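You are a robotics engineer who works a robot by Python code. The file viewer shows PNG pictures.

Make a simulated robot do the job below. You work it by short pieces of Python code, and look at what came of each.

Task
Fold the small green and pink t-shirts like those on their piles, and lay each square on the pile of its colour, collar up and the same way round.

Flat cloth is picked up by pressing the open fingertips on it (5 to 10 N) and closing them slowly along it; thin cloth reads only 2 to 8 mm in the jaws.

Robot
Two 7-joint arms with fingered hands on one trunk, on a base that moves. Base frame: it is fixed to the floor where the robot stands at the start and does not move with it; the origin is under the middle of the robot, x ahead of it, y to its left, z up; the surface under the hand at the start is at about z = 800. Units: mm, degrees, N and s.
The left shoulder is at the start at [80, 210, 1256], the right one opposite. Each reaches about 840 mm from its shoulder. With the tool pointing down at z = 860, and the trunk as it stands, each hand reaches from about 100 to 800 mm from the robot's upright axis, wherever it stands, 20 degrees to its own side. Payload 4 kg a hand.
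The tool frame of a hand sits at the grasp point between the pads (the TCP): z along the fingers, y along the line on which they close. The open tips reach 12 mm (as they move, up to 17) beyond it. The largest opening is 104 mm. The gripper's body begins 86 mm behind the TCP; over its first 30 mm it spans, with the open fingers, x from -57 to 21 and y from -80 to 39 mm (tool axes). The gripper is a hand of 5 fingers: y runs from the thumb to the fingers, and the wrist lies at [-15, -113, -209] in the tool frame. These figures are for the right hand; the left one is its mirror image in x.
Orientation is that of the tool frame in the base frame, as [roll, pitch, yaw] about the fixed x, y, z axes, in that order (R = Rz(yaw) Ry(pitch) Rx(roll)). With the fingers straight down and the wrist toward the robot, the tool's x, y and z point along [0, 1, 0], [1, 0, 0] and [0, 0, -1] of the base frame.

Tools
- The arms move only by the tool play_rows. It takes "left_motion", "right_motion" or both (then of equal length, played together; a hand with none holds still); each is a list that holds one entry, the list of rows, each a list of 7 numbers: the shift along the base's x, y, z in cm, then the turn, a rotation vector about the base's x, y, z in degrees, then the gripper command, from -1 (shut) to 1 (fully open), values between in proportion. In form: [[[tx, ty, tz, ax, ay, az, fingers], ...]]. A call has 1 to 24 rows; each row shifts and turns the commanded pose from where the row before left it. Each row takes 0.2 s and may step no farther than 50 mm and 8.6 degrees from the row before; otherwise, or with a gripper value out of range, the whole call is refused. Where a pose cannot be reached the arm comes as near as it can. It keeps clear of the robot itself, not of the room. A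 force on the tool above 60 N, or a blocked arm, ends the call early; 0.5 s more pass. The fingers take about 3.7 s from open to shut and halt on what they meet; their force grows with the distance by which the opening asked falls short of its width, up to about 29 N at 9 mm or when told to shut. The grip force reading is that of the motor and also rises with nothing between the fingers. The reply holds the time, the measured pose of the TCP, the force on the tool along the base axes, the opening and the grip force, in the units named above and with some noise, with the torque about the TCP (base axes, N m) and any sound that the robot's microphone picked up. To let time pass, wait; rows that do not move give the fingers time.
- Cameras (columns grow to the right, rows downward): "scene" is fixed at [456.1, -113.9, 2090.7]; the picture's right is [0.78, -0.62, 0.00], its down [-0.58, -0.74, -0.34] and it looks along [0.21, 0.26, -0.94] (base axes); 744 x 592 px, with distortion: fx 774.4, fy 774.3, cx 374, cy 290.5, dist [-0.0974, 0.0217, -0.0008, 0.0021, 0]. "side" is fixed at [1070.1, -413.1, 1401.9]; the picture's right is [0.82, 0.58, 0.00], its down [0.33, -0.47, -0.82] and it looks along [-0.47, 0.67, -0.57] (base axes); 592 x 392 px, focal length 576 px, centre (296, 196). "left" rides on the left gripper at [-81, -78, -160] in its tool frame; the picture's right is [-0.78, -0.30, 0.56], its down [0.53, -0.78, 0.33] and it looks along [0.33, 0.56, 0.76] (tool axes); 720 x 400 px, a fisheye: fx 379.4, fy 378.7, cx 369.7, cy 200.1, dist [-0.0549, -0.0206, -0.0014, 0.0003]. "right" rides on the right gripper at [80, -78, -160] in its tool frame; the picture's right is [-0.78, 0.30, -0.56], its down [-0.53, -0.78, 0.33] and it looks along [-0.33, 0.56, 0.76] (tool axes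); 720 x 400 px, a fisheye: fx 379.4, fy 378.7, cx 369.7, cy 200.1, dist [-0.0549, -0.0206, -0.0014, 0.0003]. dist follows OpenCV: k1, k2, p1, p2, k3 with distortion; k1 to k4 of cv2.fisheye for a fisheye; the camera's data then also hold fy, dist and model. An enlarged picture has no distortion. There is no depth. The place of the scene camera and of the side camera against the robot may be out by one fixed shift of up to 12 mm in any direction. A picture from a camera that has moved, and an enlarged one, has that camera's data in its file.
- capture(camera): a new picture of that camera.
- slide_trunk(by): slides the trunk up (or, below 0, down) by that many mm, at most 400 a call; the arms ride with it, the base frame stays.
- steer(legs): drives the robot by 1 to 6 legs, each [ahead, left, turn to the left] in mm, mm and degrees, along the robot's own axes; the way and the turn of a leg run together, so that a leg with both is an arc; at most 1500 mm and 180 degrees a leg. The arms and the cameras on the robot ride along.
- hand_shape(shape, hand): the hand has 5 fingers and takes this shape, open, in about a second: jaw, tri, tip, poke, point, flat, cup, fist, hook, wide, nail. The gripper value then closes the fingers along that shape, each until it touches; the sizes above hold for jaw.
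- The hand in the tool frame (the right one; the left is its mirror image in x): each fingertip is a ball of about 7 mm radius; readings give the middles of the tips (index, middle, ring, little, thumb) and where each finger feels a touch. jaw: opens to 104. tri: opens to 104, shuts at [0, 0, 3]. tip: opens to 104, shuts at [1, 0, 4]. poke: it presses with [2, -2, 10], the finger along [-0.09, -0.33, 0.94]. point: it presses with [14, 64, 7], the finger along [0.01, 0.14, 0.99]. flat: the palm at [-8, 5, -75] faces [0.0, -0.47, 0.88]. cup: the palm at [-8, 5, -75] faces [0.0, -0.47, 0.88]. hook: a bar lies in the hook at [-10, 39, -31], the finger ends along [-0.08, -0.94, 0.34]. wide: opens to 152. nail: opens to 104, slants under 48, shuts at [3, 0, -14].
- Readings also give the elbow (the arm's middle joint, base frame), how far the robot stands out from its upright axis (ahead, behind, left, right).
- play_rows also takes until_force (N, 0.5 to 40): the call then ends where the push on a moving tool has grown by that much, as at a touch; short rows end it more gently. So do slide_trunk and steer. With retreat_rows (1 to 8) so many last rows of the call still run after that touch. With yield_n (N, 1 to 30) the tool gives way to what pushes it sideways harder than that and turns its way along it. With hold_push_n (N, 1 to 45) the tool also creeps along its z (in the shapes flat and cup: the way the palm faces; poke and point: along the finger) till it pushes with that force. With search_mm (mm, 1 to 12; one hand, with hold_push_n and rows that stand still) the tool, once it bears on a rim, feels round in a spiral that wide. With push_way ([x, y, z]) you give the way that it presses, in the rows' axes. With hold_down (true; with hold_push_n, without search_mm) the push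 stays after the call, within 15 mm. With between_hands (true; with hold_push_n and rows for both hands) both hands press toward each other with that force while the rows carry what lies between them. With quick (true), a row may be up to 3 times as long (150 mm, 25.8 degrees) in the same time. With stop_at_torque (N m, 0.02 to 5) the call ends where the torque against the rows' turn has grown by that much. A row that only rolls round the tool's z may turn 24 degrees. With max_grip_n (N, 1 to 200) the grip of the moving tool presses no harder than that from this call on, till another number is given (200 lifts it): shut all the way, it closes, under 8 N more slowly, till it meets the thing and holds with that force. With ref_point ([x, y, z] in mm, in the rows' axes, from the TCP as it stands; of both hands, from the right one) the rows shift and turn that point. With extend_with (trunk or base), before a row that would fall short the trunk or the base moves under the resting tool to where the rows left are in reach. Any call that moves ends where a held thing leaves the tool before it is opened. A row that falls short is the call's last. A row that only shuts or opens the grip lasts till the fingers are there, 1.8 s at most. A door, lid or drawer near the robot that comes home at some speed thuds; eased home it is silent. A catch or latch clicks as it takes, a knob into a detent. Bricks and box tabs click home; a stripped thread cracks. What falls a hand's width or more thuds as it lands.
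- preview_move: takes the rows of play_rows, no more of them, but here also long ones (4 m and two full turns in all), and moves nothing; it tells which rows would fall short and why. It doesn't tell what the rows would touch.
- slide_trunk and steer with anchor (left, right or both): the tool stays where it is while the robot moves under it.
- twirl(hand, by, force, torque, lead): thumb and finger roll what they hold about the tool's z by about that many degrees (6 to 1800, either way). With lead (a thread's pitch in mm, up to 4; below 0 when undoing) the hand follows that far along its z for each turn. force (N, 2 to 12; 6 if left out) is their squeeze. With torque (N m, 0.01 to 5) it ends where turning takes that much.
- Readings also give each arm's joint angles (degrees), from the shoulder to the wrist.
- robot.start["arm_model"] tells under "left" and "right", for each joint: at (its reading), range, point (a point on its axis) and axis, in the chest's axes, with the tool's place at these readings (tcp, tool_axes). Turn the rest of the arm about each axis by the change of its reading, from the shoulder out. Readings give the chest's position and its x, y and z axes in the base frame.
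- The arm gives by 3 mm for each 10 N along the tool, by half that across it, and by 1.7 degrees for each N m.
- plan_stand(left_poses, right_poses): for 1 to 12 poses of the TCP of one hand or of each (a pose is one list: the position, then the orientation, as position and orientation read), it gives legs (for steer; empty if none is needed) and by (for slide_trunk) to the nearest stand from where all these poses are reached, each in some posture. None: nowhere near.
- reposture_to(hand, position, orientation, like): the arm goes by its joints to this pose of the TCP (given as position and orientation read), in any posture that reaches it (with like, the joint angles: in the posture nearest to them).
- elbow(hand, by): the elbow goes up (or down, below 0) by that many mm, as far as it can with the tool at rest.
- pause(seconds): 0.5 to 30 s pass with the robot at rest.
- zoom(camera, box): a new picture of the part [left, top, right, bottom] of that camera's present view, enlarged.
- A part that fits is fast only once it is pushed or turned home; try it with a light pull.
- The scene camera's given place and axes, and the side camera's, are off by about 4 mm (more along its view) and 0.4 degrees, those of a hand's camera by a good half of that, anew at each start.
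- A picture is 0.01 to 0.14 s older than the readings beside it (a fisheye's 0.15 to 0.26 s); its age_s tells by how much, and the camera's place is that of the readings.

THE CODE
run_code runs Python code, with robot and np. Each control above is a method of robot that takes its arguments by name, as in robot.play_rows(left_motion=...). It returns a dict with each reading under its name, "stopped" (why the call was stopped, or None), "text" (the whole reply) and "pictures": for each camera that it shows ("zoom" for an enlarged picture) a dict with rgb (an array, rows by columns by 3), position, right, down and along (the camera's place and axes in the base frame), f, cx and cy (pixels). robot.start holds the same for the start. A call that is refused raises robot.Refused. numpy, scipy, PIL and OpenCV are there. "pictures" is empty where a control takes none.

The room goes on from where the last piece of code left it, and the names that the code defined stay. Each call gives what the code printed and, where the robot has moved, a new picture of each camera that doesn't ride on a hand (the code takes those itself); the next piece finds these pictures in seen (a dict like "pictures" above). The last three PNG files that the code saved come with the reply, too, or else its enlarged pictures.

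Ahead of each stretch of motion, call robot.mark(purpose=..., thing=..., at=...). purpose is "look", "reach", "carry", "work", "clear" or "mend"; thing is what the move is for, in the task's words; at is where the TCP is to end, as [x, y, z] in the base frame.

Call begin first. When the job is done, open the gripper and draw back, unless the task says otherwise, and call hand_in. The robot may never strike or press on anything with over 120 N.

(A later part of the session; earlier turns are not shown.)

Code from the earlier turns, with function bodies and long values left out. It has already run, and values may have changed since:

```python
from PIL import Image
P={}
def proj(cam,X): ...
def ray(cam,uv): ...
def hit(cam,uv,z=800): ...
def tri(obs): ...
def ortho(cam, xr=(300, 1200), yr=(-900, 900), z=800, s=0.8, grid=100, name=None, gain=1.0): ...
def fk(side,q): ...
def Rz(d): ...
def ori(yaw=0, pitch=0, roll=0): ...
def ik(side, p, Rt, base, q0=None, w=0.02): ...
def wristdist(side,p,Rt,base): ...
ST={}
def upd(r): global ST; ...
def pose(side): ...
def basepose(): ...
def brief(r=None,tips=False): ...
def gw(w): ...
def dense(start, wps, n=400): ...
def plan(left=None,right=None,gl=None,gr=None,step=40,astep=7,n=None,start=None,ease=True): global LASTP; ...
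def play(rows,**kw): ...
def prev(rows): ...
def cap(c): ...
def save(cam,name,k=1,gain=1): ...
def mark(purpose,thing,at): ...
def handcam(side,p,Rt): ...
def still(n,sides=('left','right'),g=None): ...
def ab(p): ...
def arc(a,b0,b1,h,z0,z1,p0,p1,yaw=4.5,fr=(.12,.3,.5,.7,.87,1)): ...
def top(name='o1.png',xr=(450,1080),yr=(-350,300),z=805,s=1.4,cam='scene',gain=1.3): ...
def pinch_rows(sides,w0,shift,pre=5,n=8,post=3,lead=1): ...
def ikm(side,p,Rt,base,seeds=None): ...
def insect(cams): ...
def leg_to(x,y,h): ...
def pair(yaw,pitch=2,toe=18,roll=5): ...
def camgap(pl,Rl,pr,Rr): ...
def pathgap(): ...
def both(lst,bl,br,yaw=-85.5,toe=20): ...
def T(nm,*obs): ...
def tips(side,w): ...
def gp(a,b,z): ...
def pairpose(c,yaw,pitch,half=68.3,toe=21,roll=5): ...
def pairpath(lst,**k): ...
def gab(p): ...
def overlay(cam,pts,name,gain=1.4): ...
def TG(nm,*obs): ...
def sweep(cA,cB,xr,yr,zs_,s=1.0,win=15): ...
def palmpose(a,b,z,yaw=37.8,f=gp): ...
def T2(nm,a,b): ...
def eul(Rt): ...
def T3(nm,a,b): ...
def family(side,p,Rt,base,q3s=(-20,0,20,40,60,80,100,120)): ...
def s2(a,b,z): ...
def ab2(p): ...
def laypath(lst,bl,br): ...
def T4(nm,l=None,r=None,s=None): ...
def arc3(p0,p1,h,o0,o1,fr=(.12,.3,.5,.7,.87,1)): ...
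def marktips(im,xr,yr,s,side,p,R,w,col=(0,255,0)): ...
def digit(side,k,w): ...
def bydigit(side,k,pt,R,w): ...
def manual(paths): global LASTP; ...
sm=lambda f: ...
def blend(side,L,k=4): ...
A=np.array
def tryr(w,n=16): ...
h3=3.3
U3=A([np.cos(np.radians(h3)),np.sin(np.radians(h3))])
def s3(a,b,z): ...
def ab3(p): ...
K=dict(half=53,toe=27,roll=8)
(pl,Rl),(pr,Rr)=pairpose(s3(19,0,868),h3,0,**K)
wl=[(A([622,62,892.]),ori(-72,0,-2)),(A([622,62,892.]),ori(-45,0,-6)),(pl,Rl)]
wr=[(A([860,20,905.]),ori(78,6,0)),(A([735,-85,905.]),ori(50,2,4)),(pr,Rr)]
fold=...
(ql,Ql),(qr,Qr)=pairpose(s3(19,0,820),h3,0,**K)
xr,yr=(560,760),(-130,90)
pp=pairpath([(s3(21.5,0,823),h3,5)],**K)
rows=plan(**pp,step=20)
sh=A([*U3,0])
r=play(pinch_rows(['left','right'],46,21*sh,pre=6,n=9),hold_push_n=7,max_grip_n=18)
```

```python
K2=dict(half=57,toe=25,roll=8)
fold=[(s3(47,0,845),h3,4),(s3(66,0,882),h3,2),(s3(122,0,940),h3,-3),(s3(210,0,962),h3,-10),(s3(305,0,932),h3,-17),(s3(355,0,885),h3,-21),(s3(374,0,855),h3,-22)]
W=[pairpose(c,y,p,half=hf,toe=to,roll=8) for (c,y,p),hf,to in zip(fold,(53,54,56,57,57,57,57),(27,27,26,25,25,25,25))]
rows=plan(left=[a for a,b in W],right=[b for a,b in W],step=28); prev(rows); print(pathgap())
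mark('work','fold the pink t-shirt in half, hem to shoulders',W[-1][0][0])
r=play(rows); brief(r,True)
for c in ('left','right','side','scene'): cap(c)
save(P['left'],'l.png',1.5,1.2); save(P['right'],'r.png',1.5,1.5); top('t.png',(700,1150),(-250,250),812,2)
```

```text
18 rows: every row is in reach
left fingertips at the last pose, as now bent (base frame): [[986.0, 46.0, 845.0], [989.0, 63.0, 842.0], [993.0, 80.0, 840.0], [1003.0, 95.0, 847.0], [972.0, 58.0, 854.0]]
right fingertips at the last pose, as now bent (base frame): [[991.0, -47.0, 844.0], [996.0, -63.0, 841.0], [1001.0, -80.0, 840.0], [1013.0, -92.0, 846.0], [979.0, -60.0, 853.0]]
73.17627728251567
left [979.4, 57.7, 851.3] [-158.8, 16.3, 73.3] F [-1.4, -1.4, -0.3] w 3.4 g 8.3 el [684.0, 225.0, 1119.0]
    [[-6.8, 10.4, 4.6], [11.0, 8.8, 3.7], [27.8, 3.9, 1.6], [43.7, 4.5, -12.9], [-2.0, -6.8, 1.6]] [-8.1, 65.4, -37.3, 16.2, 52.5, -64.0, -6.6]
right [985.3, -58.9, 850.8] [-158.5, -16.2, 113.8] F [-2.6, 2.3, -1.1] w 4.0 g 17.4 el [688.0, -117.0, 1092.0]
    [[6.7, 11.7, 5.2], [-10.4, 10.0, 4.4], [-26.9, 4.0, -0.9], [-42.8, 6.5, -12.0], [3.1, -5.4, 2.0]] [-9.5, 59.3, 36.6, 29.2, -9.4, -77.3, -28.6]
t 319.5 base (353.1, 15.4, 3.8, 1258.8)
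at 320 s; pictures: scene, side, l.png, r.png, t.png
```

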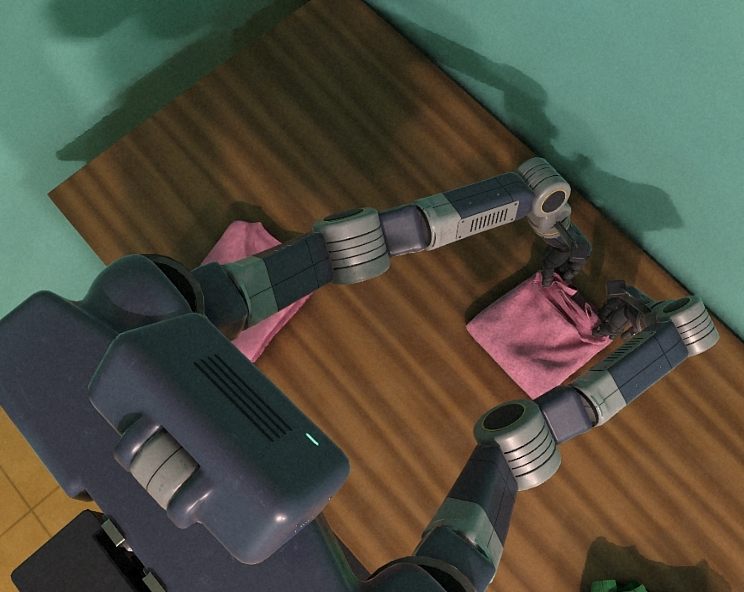

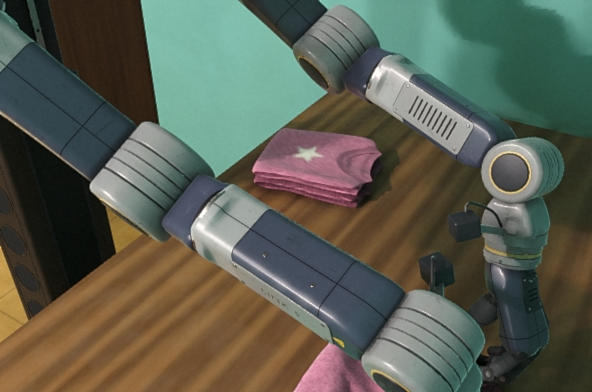

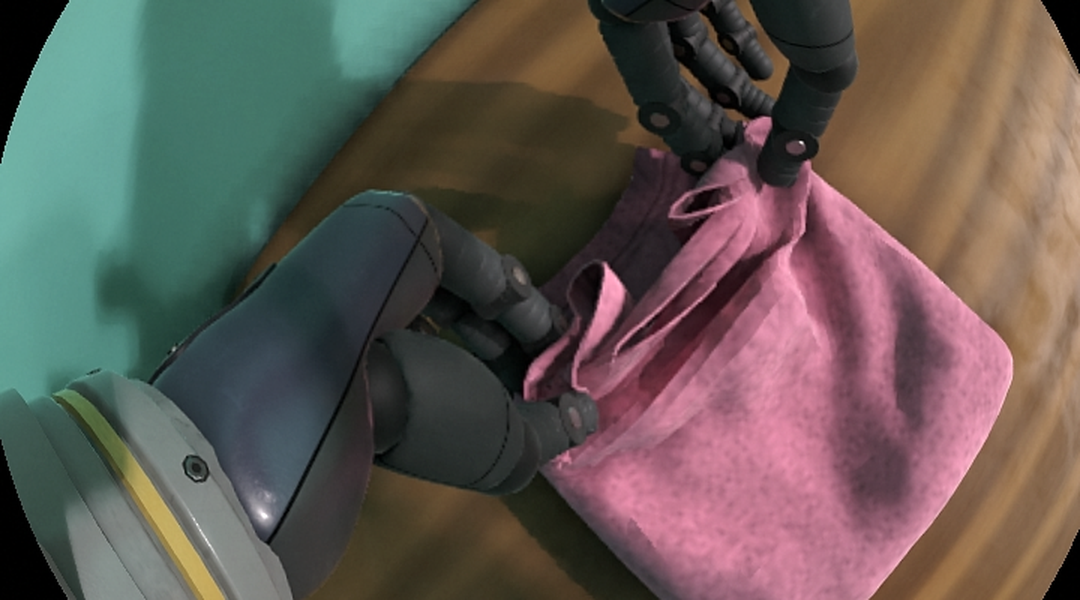

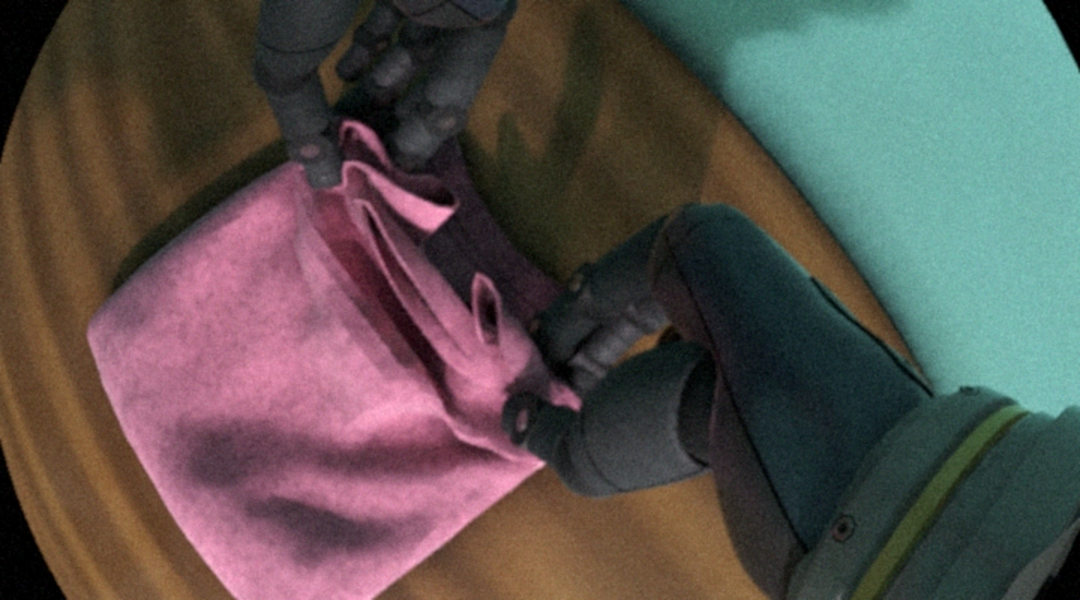

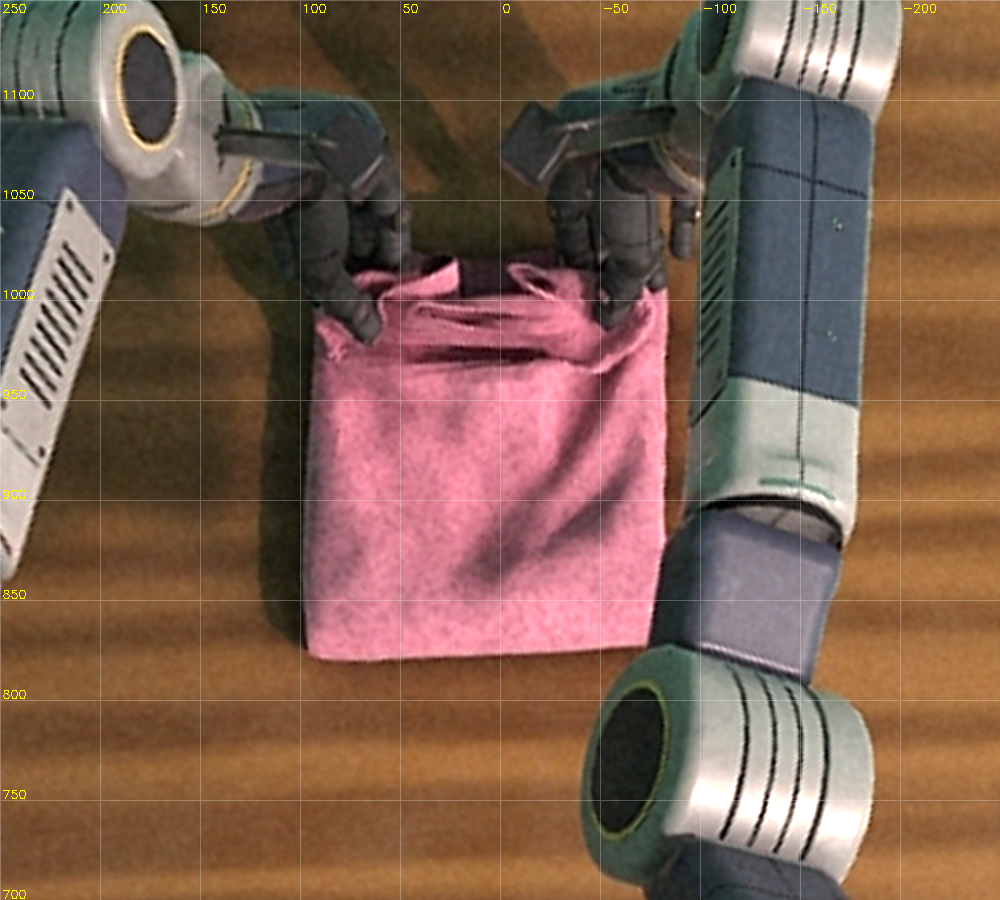

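```python
z=robot.zoom(camera='left',box=[320,60,580,340]); Image.fromarray(np.clip(z['pictures']['zoom']['rgb']*1.3,0,255).astype(np.uint8)).save('l.png'); ZL=z['pictures']['zoom']
z=robot.zoom(camera='right',box=[160,60,420,340]); Image.fromarray(np.clip(z['pictures']['zoom']['rgb']*1.25,0,255).astype(np.uint8)).save('r.png'); ZR=z['pictures']['zoom']
z=robot.zoom(camera='scene',box=[500,250,630,370]); Image.fromarray(np.clip(z['pictures']['zoom']['rgb']*1.3,0,255).astype(np.uint8)).save('t.png'); ZS=z['pictures']['zoom']
```

```text
at 320 s; pictures: l.png, r.png, t.png
```

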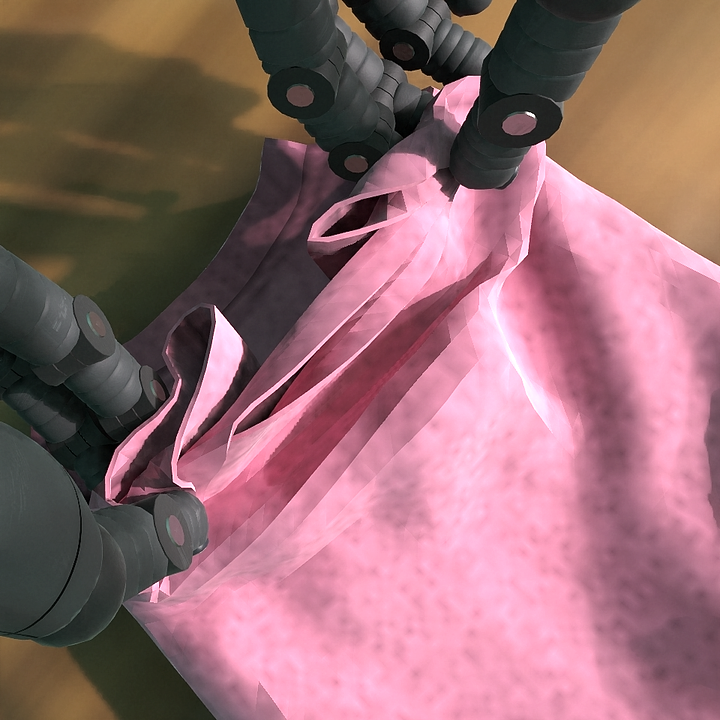

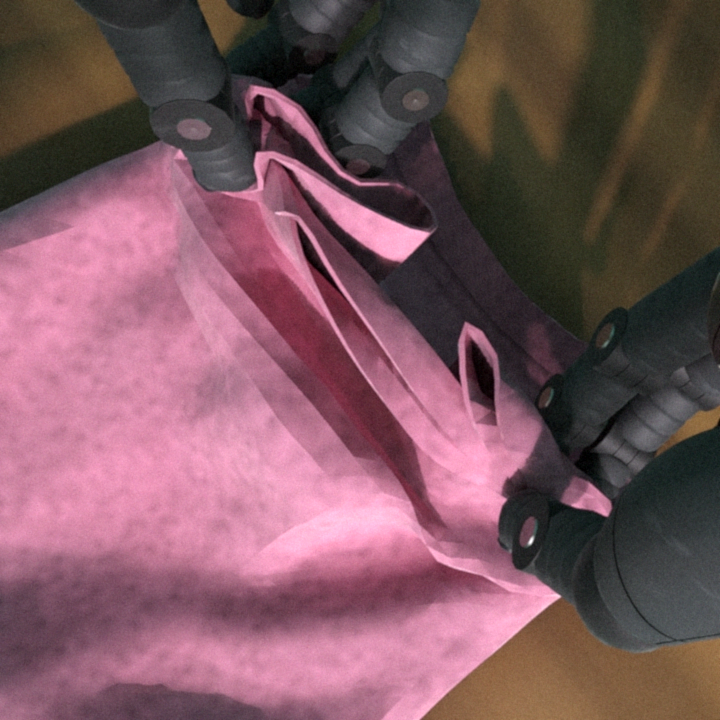

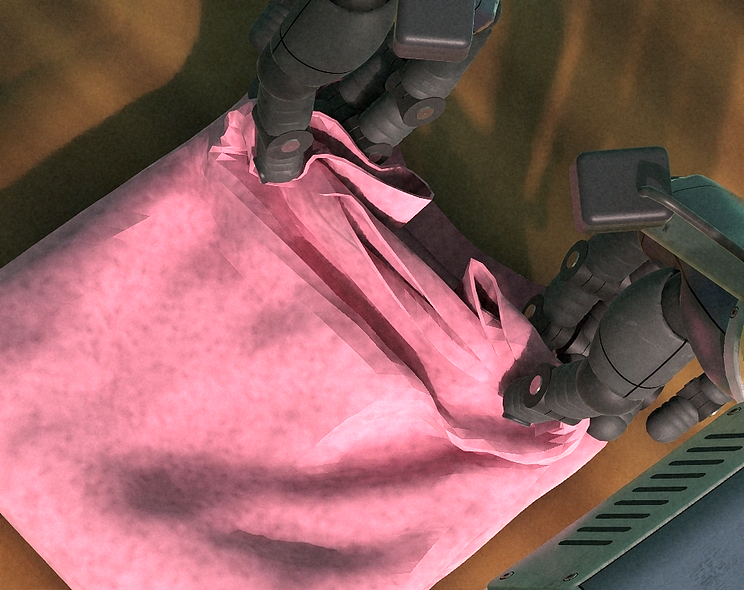

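```python
def t3(l,r,s=None):
    try:
        o=[tri(ZL,l,ZR,r)]
        if s: o+=[tri(ZL,l,ZS,s)]
        return o
    except Exception as e: return e
print('left flap tip',t3((213,305),(435,228),(432,197)))
print('right flap tip',t3((310,240),(468,323),(472,260)))
print('hem lens left end',t3((232,430),(298,215),(350,197)))
print('ridge kink',t3((497,295),(428,545),(447,430)))
print('ridge left',t3((140,600),(178,160),(212,150)))
```

```text
left flap tip tri() takes 1 positional argument but 4 were given
right flap tip tri() takes 1 positional argument but 4 were given
hem lens left end tri() takes 1 positional argument but 4 were given
ridge kink tri() takes 1 positional argument but 4 were given
ridge left tri() takes 1 positional argument but 4 were given
at 320 s; pictures: none, as the robot has not moved
```

```python
def t3(l,r,s=None):
    X,res=tri([(ZL,l),(ZR,r)]); return X.round(),np.round(res,1)
print('left flap tip',t3((213,305),(435,228)))
print('right flap tip',t3((310,240),(468,323)))
print('hem lens left end',t3((232,430),(298,215)))
print('ridge kink',t3((497,295),(428,545)))
print('ridge left',t3((140,600),(178,160)))
from scipy.spatial import cKDTree
def curvetri(cl,cr):
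    def dn(c):
        c=A(c,float); t=np.r_[0,np.cumsum(np.linalg.norm(np.diff(c,axis=0),axis=1))]; u=np.linspace(0,t[-1],200); return np.c_[np.interp(u,t,c[:,0]),np.interp(u,t,c[:,1])]
    R_=dn(cr)
    for p in cl:
        o=[tri([(ZL,p),(ZR,q)]) for q in R_]; k=int(np.argmin([x[1][0] for x in o])); print('  ',o[k][0].round(),round(o[k][1][0],1))
ims=[]
for zz in (825,835,845,855):
    a=ortho(P['left'],(930,1050),(-100,110),zz,2.4,0,None,1.2); b=ortho(P['right'],(930,1050),(-100,110),zz,2.4,0,None,1.2)
    ims.append(np.hstack([a,b]))
Image.fromarray(np.vstack(ims)).save('t.png')
```

```text
left flap tip (array([1002.,   14.,  855.]), array([1.6, 1.6]))
right flap tip (array([994., -12., 863.]), array([1.8, 1.8]))
hem lens left end (array([977.,  33., 858.]), array([1.8, 1.8]))
ridge kink (array([955., -50., 805.]), array([1., 1.]))
ridge left (array([965.,  86., 807.]), array([5., 5.]))
at 320 s; pictures: t.png
```

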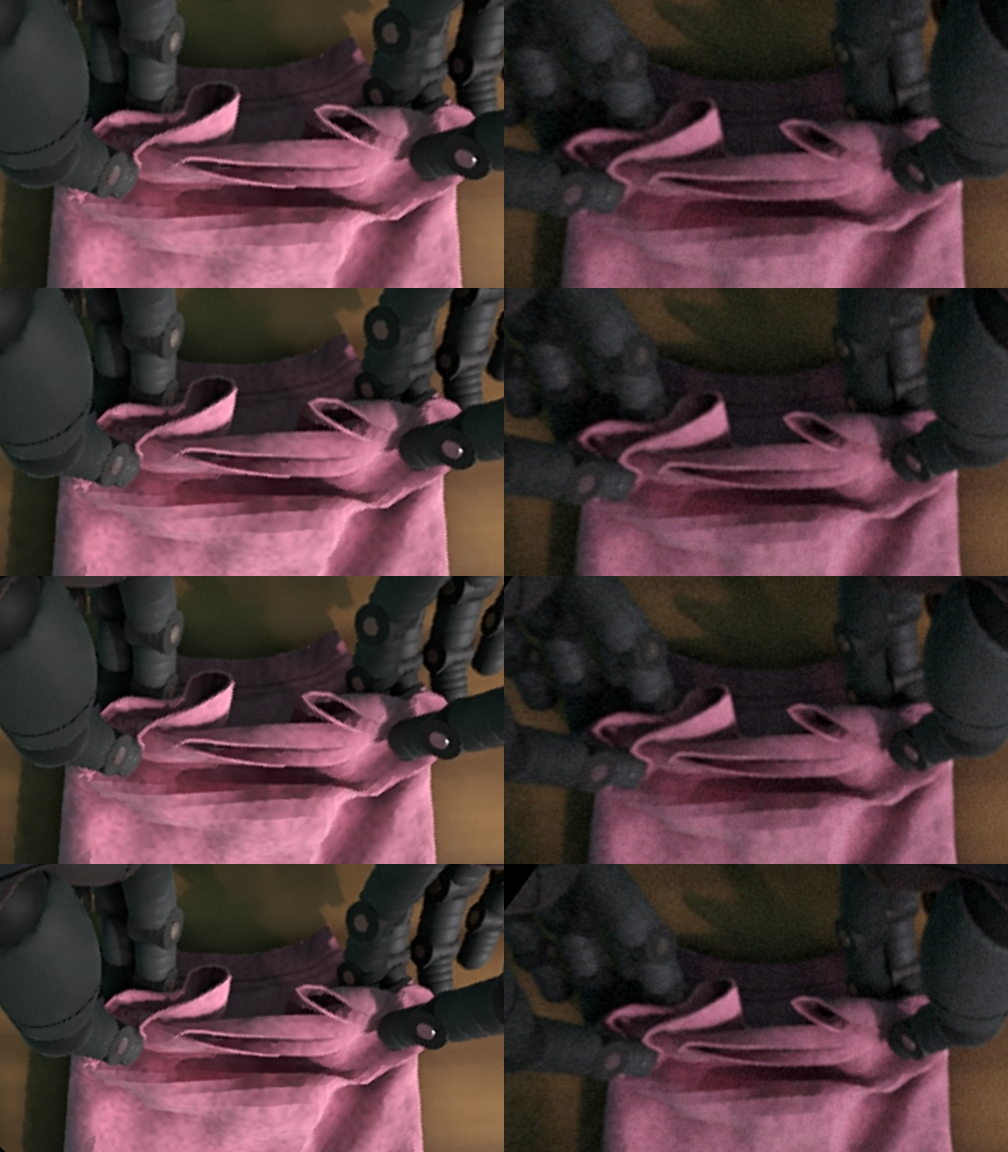

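```python
tl=ab3(pose('left')[0]+pose('left')[1]@A([-2,-6.8,1.6])); tr_=ab3(pose('right')[0]+pose('right')[1]@A([3,-5.4,2])); print(tl,tr_)
prof=[(373,851,-22,None),(378,850,-20,8),(383,848.5,-16,14),(389,847,-11,20),(395,845,-6,26),(401,843,-1,32),(408,841.5,3,38),(415,840,7,40),(422,839,10,40),(429,839,11,40),(434,843,11,40),(437,853,10,40),(438,865,9,40),(438,872,8,40)]
Ll=[];Lr=[];wprev=0
for a,z,pt,w in prof:
    Rl,Rr=pair(h3,pt,25,8); g=-1.0 if w is None else gw(w); wr_=wprev; wprev=w or 0
    Ll.append((*bydigit('left','t',s3(a,59+min(4,wr_/8),z),Rl,wr_),g)); Lr.append((*bydigit('right','t',s3(a,-60-min(4,wr_/8),z),Rr,wr_),g))
rows=manual({'left':Ll,'right':Lr}); prev(rows); print(pathgap()); print(np.round(rows['left_motion'][0],1))
```

```text
[370.3  58.9] [370.2 -58. ]
14 rows: every row is in reach
left fingertips at the last pose, as now bent (base frame): [[1071.0, 45.0, 877.0], [1076.0, 63.0, 875.0], [1077.0, 81.0, 876.0], [1083.0, 96.0, 889.0], [1055.0, 57.0, 875.0]]
right fingertips at the last pose, as now bent (base frame): [[1078.0, -36.0, 876.0], [1084.0, -52.0, 875.0], [1086.0, -70.0, 877.0], [1095.0, -84.0, 888.0], [1063.0, -48.0, 877.0]]
68.21713178524648
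[[ 0.4 -0.2 -0.  -0.4 -0.3 -0.4 -1. ]
 [ 0.5  0.  -0.1  0.1 -2.   0.  -0.8]
 [ 0.8 -0.  -0.2  0.2 -4.  -0.  -0.7]
 [ 0.9 -0.  -0.1  0.3 -5.   0.  -0.6]
 [ 0.9 -0.  -0.1  0.3 -5.  -0.  -0.5]
 [ 0.9 -0.  -0.1  0.3 -5.  -0.  -0.4]
 [ 0.9  0.  -0.   0.2 -4.   0.  -0.3]
 [ 0.9 -0.1  0.   0.2 -4.  -0.  -0.2]
 [ 0.8  0.   0.   0.2 -3.  -0.  -0.2]
 [ 0.7  0.   0.   0.1 -1.   0.  -0.2]
 [ 0.5  0.   0.4  0.   0.   0.  -0.2]
 [ 0.3  0.   1.  -0.1  1.  -0.  -0.2]
 [ 0.1  0.   1.2 -0.1  1.   0.  -0.2]
 [ 0.   0.   0.7 -0.1  1.  -0.  -0.2]]
at 320 s; pictures: scene, side
```

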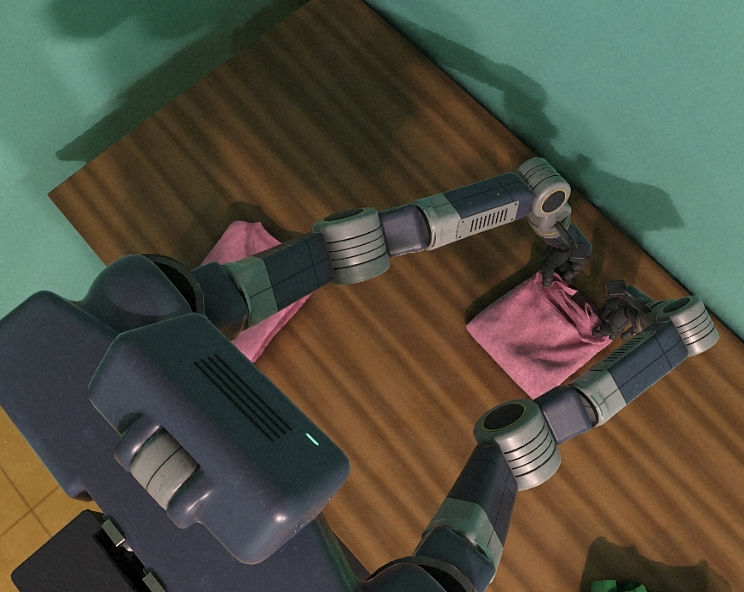

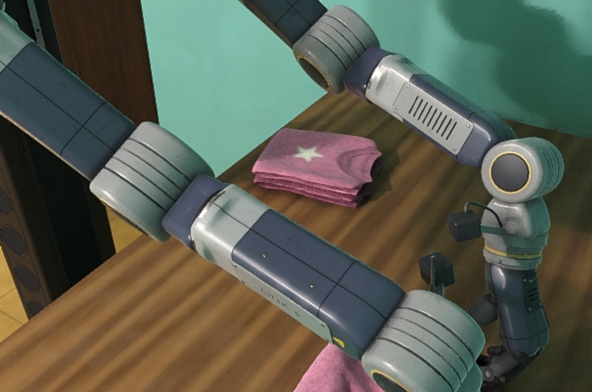

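```python
rows=manual({'left':Ll[:8],'right':Lr[:8]})
mark('work','let go and lay the hem of the pink t-shirt down',Ll[7][0])
r=play(rows); brief(r,True)
for c in ('left','right','side','scene'): cap(c)
save(P['left'],'l.png',1.5,1.2); save(P['right'],'r.png',1.5,1.4); top('t.png',(700,1150),(-250,250),820,2)
```

```text
left [1039.0, 55.8, 845.8] [173.7, 4.7, 67.3] F [-0.6, -0.5, 0.9] w 41.0 g 0.1 el [648.0, 258.0, 1068.0]
    [[-6.0, 27.3, 3.7], [11.6, 27.4, 3.7], [28.4, 26.3, 1.5], [41.8, 30.0, -12.3], [-0.8, -28.8, 3.3]] [-1.1, 53.3, -44.8, 36.5, 41.2, -38.5, -2.5]
right [1045.7, -50.4, 846.9] [173.6, -5.3, 119.0] F [-0.6, 0.5, -0.3] w 36.6 g 0.1 el [642.0, -97.0, 1045.9]
    [[6.0, 27.4, 3.3], [-11.3, 27.5, 4.5], [-27.8, 26.6, 0.5], [-42.7, 29.1, -11.9], [-1.0, -26.8, 3.4]] [-17.2, 48.0, 42.1, 45.7, 4.1, -55.4, -46.3]
t 322.8 base (353.1, 15.4, 3.8, 1258.0)
at 323 s; pictures: scene, side, l.png, r.png, t.png
```

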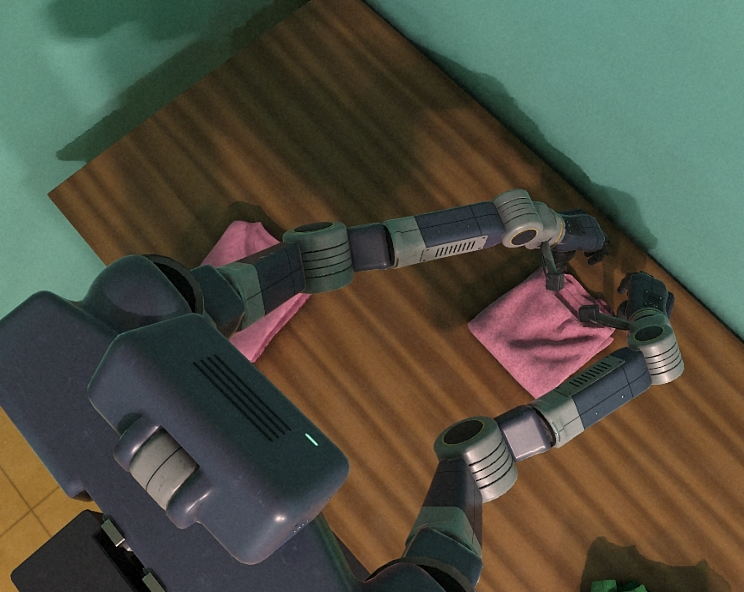

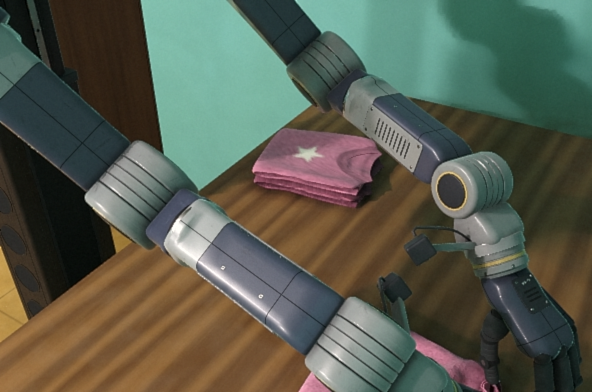

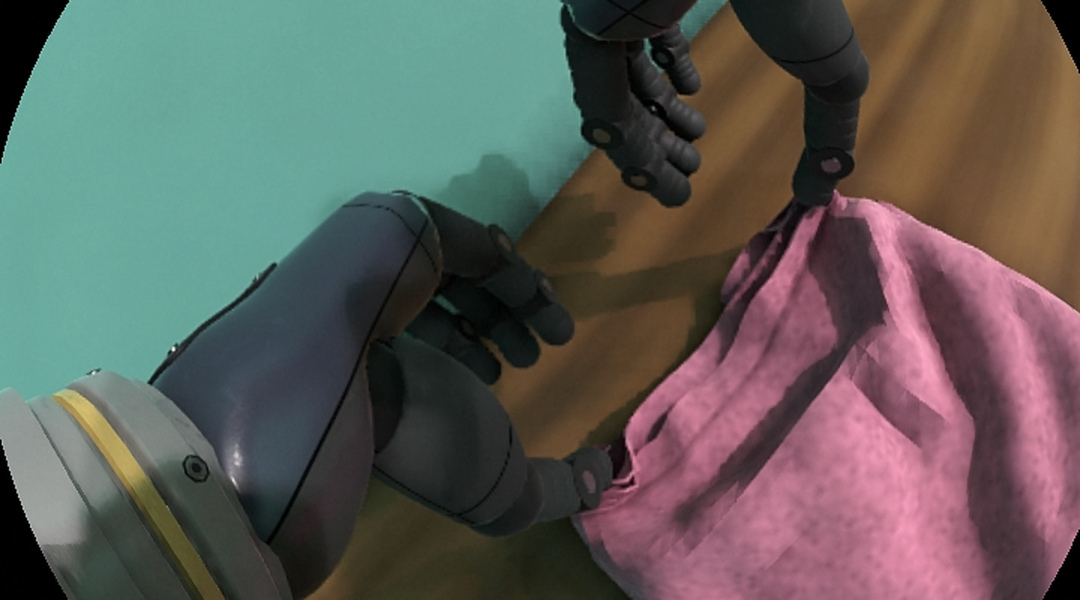

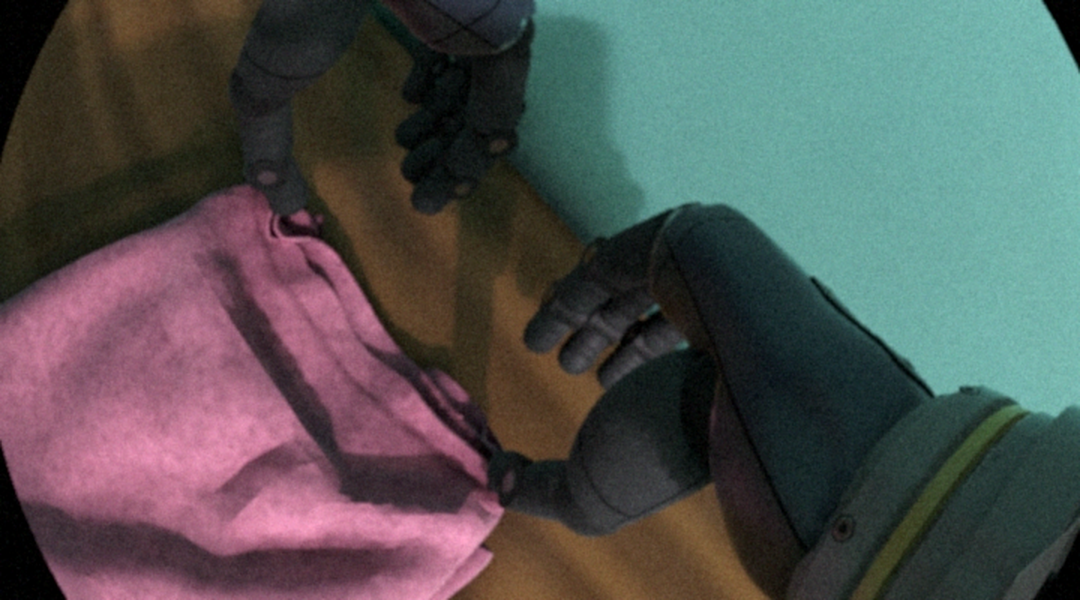

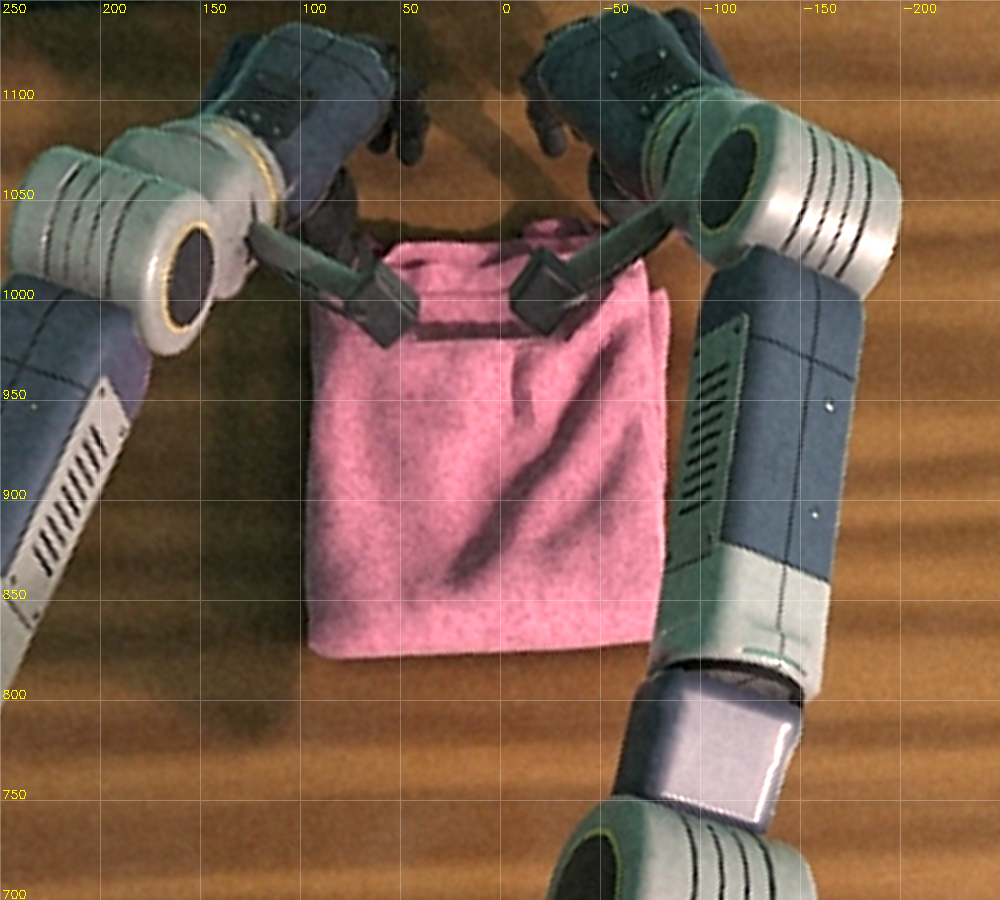

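```python
finL=[(p,R) for p,R,g in (Ll[9],Ll[11],Ll[13])]; finR=[(p,R) for p,R,g in (Lr[9],Lr[11],Lr[13])]
wl=finL+[(A([990,150,905.]),ori(-15,5,-4)),(A([900,240,915.]),ori(-5,0,0)),(A([860,270,915.]),ori(0,-5,0))]
wr=finR+[(A([1000,-35,895.]),ori(52,3,4)),(A([935,-5,880.]),ori(85,0,1)),(A([915,1,850.]),ori(93))]
for yend,cend in ((-60,(800,0)),(-72,(800,0)),(-60,(780,-20)),(-45,(800,0))):
    sp=[(A([915+(cend[0]-915)*f,1+(cend[1]-1)*f,817.]),ori(93+(yend-93)*f)) for f in (0,.25,.5,.75,1)]
    rows=plan(left=wl+[wl[-1]]*5,right=wr+sp,step=45,astep=8,ease=False); print(yend,cend); prev(rows)
    q=ST['right_joint angles']
    for p,R in sp:
        q,e,el=ik('right',p,R,basepose(),q); print('   ',round(e),q.round(),el.round())
```

```text
-60 (800, 0)
32 rows: every row is in reach
left fingertips at the last pose, as now bent (base frame): [[887.0, 263.0, 909.0], [887.0, 280.0, 909.0], [887.0, 297.0, 912.0], [891.0, 311.0, 925.0], [832.0, 269.0, 915.0]]
right fingertips at the last pose, as now bent (base frame): [[819.0, -20.0, 813.0], [804.0, -29.0, 813.0], [790.0, -37.0, 817.0], [778.0, -46.0, 829.0], [786.0, 23.0, 813.0]]
    0 [-18.  46.  33.  42.  14. -87. -96.] [ 636. -104. 1040.]
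    0 [-36.  27.  41.  73.  13. -73. -57.] [535. -99. 985.]
    0 [-56.  15.  43.  87. -10. -61.   0.] [ 470. -127.  965.]
    0 [-67.  17.  41.  84. -41. -75.  54.] [ 460. -115.  967.]
    0 [-69.  28.  43.  72. -56. -94.  89.] [474. -62. 987.]
-72 (800, 0)
34 rows: every row is in reach
left fingertips at the last pose, as now bent (base frame): [[886.0, 264.0, 909.0], [886.0, 281.0, 909.0], [887.0, 298.0, 912.0], [891.0, 312.0, 925.0], [832.0, 269.0, 915.0]]
right fingertips at the last pose, as now bent (base frame): [[814.0, -23.0, 813.0], [798.0, -29.0, 813.0], [782.0, -34.0, 817.0], [768.0, -40.0, 829.0], [791.0, 26.0, 814.0]]
    0 [-18.  46.  33.  42.  14. -87. -96.] [ 636. -104. 1040.]
    0 [-38.  27.  42.  74.  12. -71. -54.] [ 530. -100.  983.]
    0 [-58.  16.  43.  86. -16. -61.   9.] [ 468. -125.  965.]
    0 [-67.  21.  41.  81. -46. -79.  62.] [465. -99. 972.]
    0 [-66.  33.  44.  66. -59. -99.  99.] [ 488.  -41. 1000.]
-60 (780, -20)
32 rows: every row is in reach
left fingertips at the last pose, as now bent (base frame): [[887.0, 263.0, 909.0], [887.0, 280.0, 909.0], [887.0, 297.0, 912.0], [891.0, 311.0, 925.0], [832.0, 269.0, 915.0]]
right fingertips at the last pose, as now bent (base frame): [[799.0, -40.0, 813.0], [784.0, -48.0, 813.0], [769.0, -57.0, 817.0], [757.0, -66.0, 829.0], [765.0, 3.0, 813.0]]
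    0 [-18.  46.  33.  42.  14. -87. -96.] [ 636. -104. 1040.]
    0 [-36.  26.  41.  75.  14. -73. -57.] [ 531. -103.  982.]
    0 [-55.  12.  40.  89.  -9. -62.   1.] [ 462. -142.  962.]
    0 [-66.  12.  37.  89. -37. -77.  55.] [ 453. -141.  961.]
    0 [-70.  22.  40.  79. -51. -98.  90.] [464. -93. 974.]
-45 (800, 0)
30 rows: every row is in reach
left fingertips at the last pose, as now bent (base frame): [[887.0, 264.0, 909.0], [887.0, 281.0, 909.0], [887.0, 298.0, 912.0], [891.0, 312.0, 925.0], [832.0, 270.0, 915.0]]
right fingertips at the last pose, as now bent (base frame): [[824.0, -14.0, 813.0], [812.0, -26.0, 813.0], [799.0, -38.0, 817.0], [790.0, -50.0, 829.0], [780.0, 19.0, 813.0]]
    0 [-18.  46.  33.  42.  14. -87. -96.] [ 636. -104. 1040.]
    0 [-35.  28.  41.  72.  14. -75. -62.] [542. -98. 988.]
    0 [-53.  16.  42.  86.  -4. -62. -11.] [ 473. -127.  965.]
    0 [-66.  14.  40.  88. -33. -70.  42.] [ 456. -133.  963.]
    0 [-71.  22.  41.  80. -50. -89.  78.] [462. -93. 974.]
at 323 s; pictures: scene, side
```

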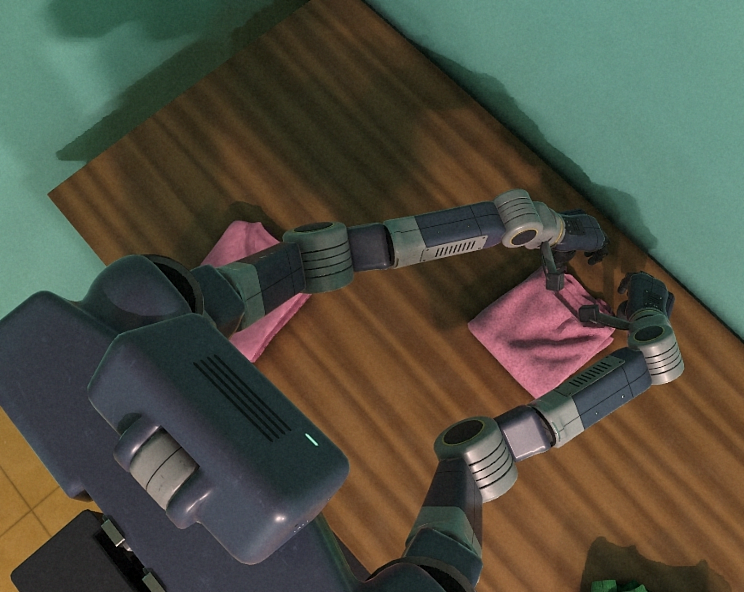

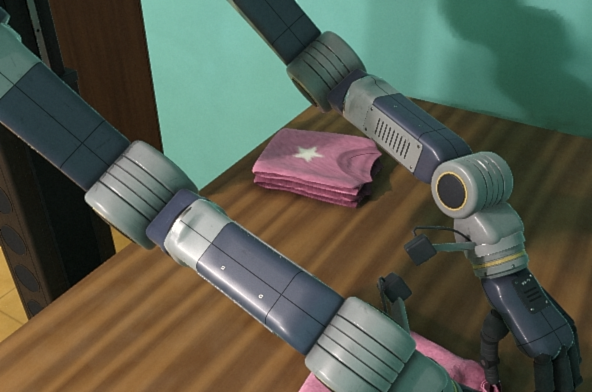

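```python
rows=manual({'left':Ll[8:13],'right':Lr[8:13]})
mark('clear','pink t-shirt: lift off the hem',Ll[12][0])
r=play(rows)
wl=[(A([1040,90,892.]),ori(-20,7,-6)),(A([965,210,912.]),ori(-8,0,-2)),(A([890,300,915.]),ori(0,-8,0))]
wr=[(A([1030,-50,893.]),ori(40,6,6)),(A([965,-15,888.]),ori(72,1,2)),(A([915,1,858.]),ori(93))]
rows=plan(left=wl,right=wr,gl=gw(48),gr=1.0,step=36,astep=6.5); prev(rows); print(pathgap())
mark('reach','pink t-shirt: middle of the folded packet',[915,1,858])
r=play(rows); brief(r,True)
for c in ('left','right','side','scene'): cap(c)
save(P['left'],'l.png',1.5,1.2); save(P['right'],'r.png',1.5,1.4); top('t.png',(700,1150),(-250,250),820,2)
```

```text
12 rows: every row is in reach
left fingertips at the last pose, as now bent (base frame): [[916.0, 293.0, 907.0], [916.0, 310.0, 907.0], [917.0, 327.0, 910.0], [922.0, 341.0, 922.0], [862.0, 299.0, 916.0]]
right fingertips at the last pose, as now bent (base frame): [[907.0, 29.0, 854.0], [924.0, 29.0, 854.0], [941.0, 30.0, 858.0], [956.0, 33.0, 870.0], [917.0, -25.0, 855.0]]
68.38205350427425
left [889.4, 299.7, 915.1] [-171.8, 0.1, 90.1] F [-0.9, -1.1, -0.2] w 47.0 g 0.0 el [534.0, 362.0, 1015.0]
    [[-5.8, 30.9, 4.2], [10.3, 30.8, 4.3], [28.4, 31.1, 0.4], [42.2, 33.8, -12.0], [0.9, -31.6, 3.0]] [39.2, 38.3, -47.1, 85.7, 25.2, -82.5, 7.8]
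right [914.1, 2.6, 858.3] [180.0, -0.2, -177.0] F [0.1, 0.7, 0.4] w 97.0 g 0.1 el [634.0, -100.0, 1039.0]
    [[6.3, 53.1, 4.1], [-10.5, 59.2, 4.0], [-27.6, 59.7, 1.1], [-43.0, 53.6, -17.7], [0.4, -58.5, 2.2]] [-18.2, 46.2, 30.7, 50.4, 15.4, -94.0, -91.6]
t 327.7 base (353.1, 15.4, 3.8, 1258.9)
at 330 s; pictures: scene, side, l.png, r.png, t.png
```

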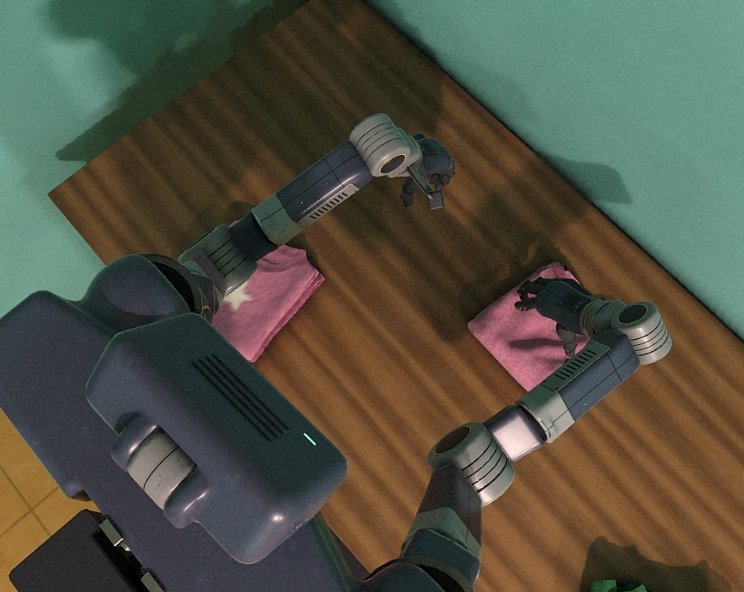

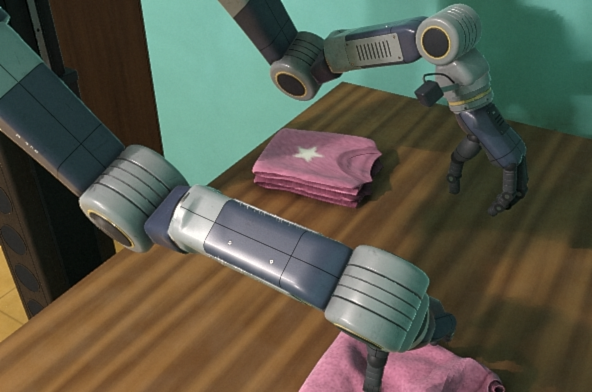

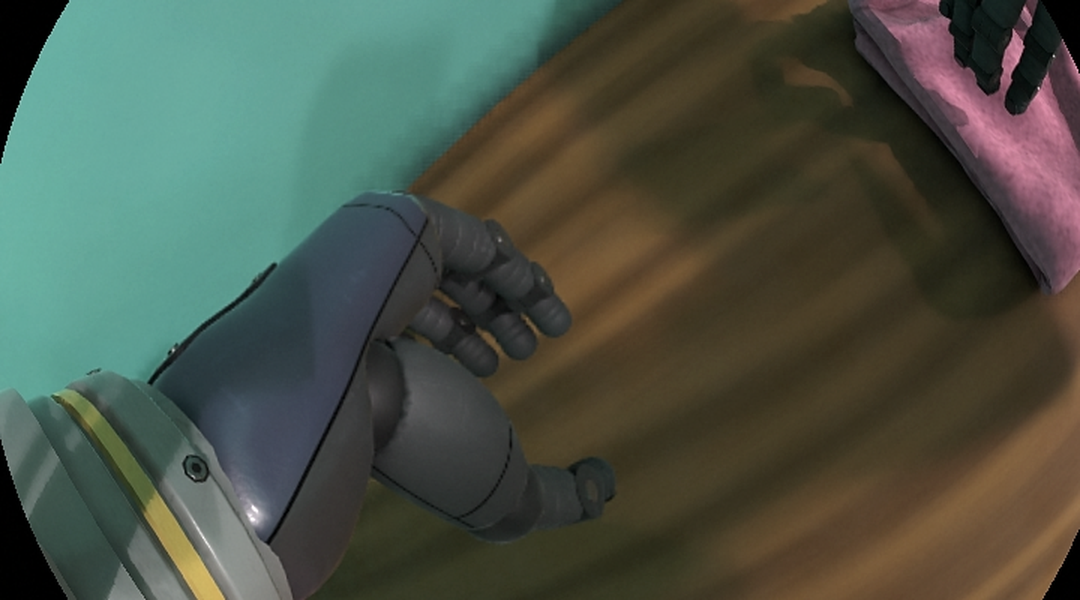

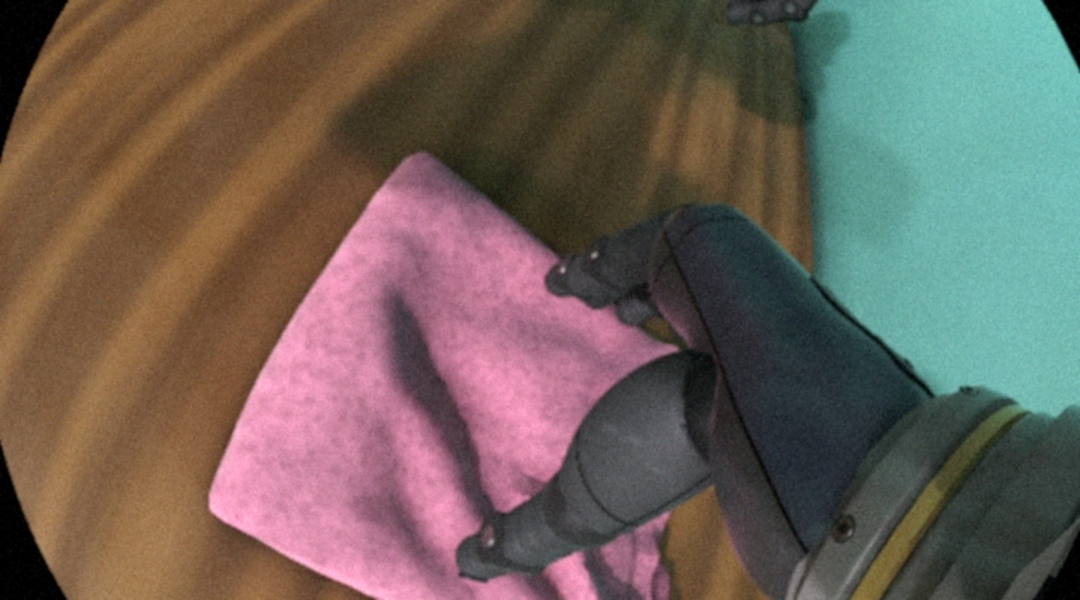

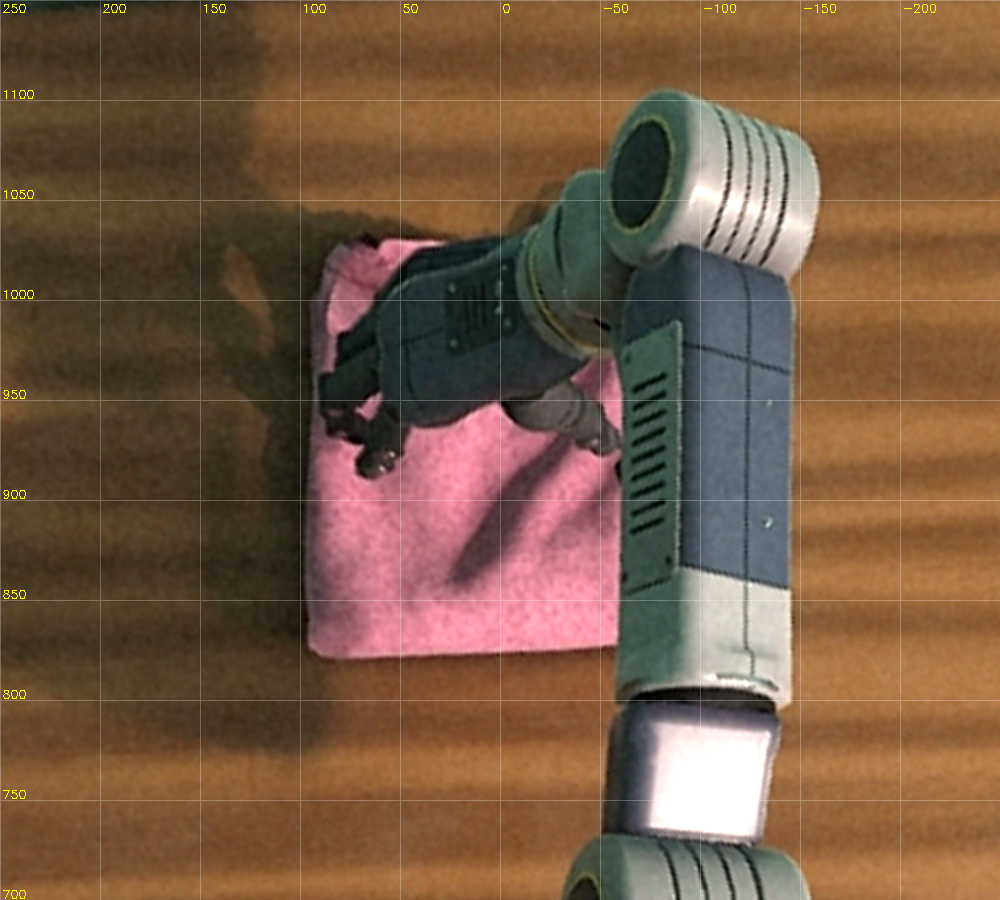

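```python
mark('reach','pink t-shirt: fingertips on the packet',[915,1,820])
r=play(plan(right=[(A([915,1,826.]),ori(93))],n=4)); brief(r)
r=play({'right_motion':[[[0,0,0,0,0,0,1.0]]*7]},hold_push_n=3,push_way=[0,0,-1]); brief(r,True)
print([l for l in r['text'].split('\n') if 'touch' in l or 'push' in l])
for c in ('left','right'): cap(c)
save(P['left'],'l.png',1.5,1.2); save(P['right'],'r.png',1.5,1.4)
```

```text
left [890.2, 299.4, 915.2] [-171.9, 0.1, 90.1] F [-0.9, -1.1, -0.2] w 47.0 g 0.1 el [535.0, 362.0, 1015.0]
right [915.4, 0.9, 825.8] [180.0, -0.3, -177.0] F [-1.4, 0.0, 0.4] w 97.0 g 0.1 el [634.0, -106.0, 1037.0]
t 331.4 base (353.1, 15.4, 3.8, 1258.9)
left [890.1, 299.5, 915.2] [-171.9, 0.1, 90.1] F [-0.9, -1.1, -0.1] w 47.0 g 0.0 el [535.0, 362.0, 1015.0]
    [[-5.8, 30.9, 4.2], [10.3, 30.8, 4.3], [28.4, 31.1, 0.4], [42.2, 33.8, -12.0], [0.9, -31.6, 3.0]] [39.1, 38.4, -47.1, 85.6, 25.2, -82.4, 7.8]
right [915.4, 0.4, 822.2] [180.0, -0.2, -177.0] F [-0.1, 0.2, 1.9] w 97.4 g 0.0 el [634.0, -106.0, 1036.0]
    [[6.0, 55.4, 3.7], [-10.5, 59.2, 4.0], [-27.6, 59.7, 1.1], [-43.0, 56.4, -17.5], [0.0, -60.2, 0.1]] [-16.6, 45.5, 30.4, 44.2, 15.8, -88.4, -94.8]
t 333.2 base (353.1, 15.4, 3.8, 1258.9)
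[]
at 334 s; pictures: scene, side, l.png, r.png
```

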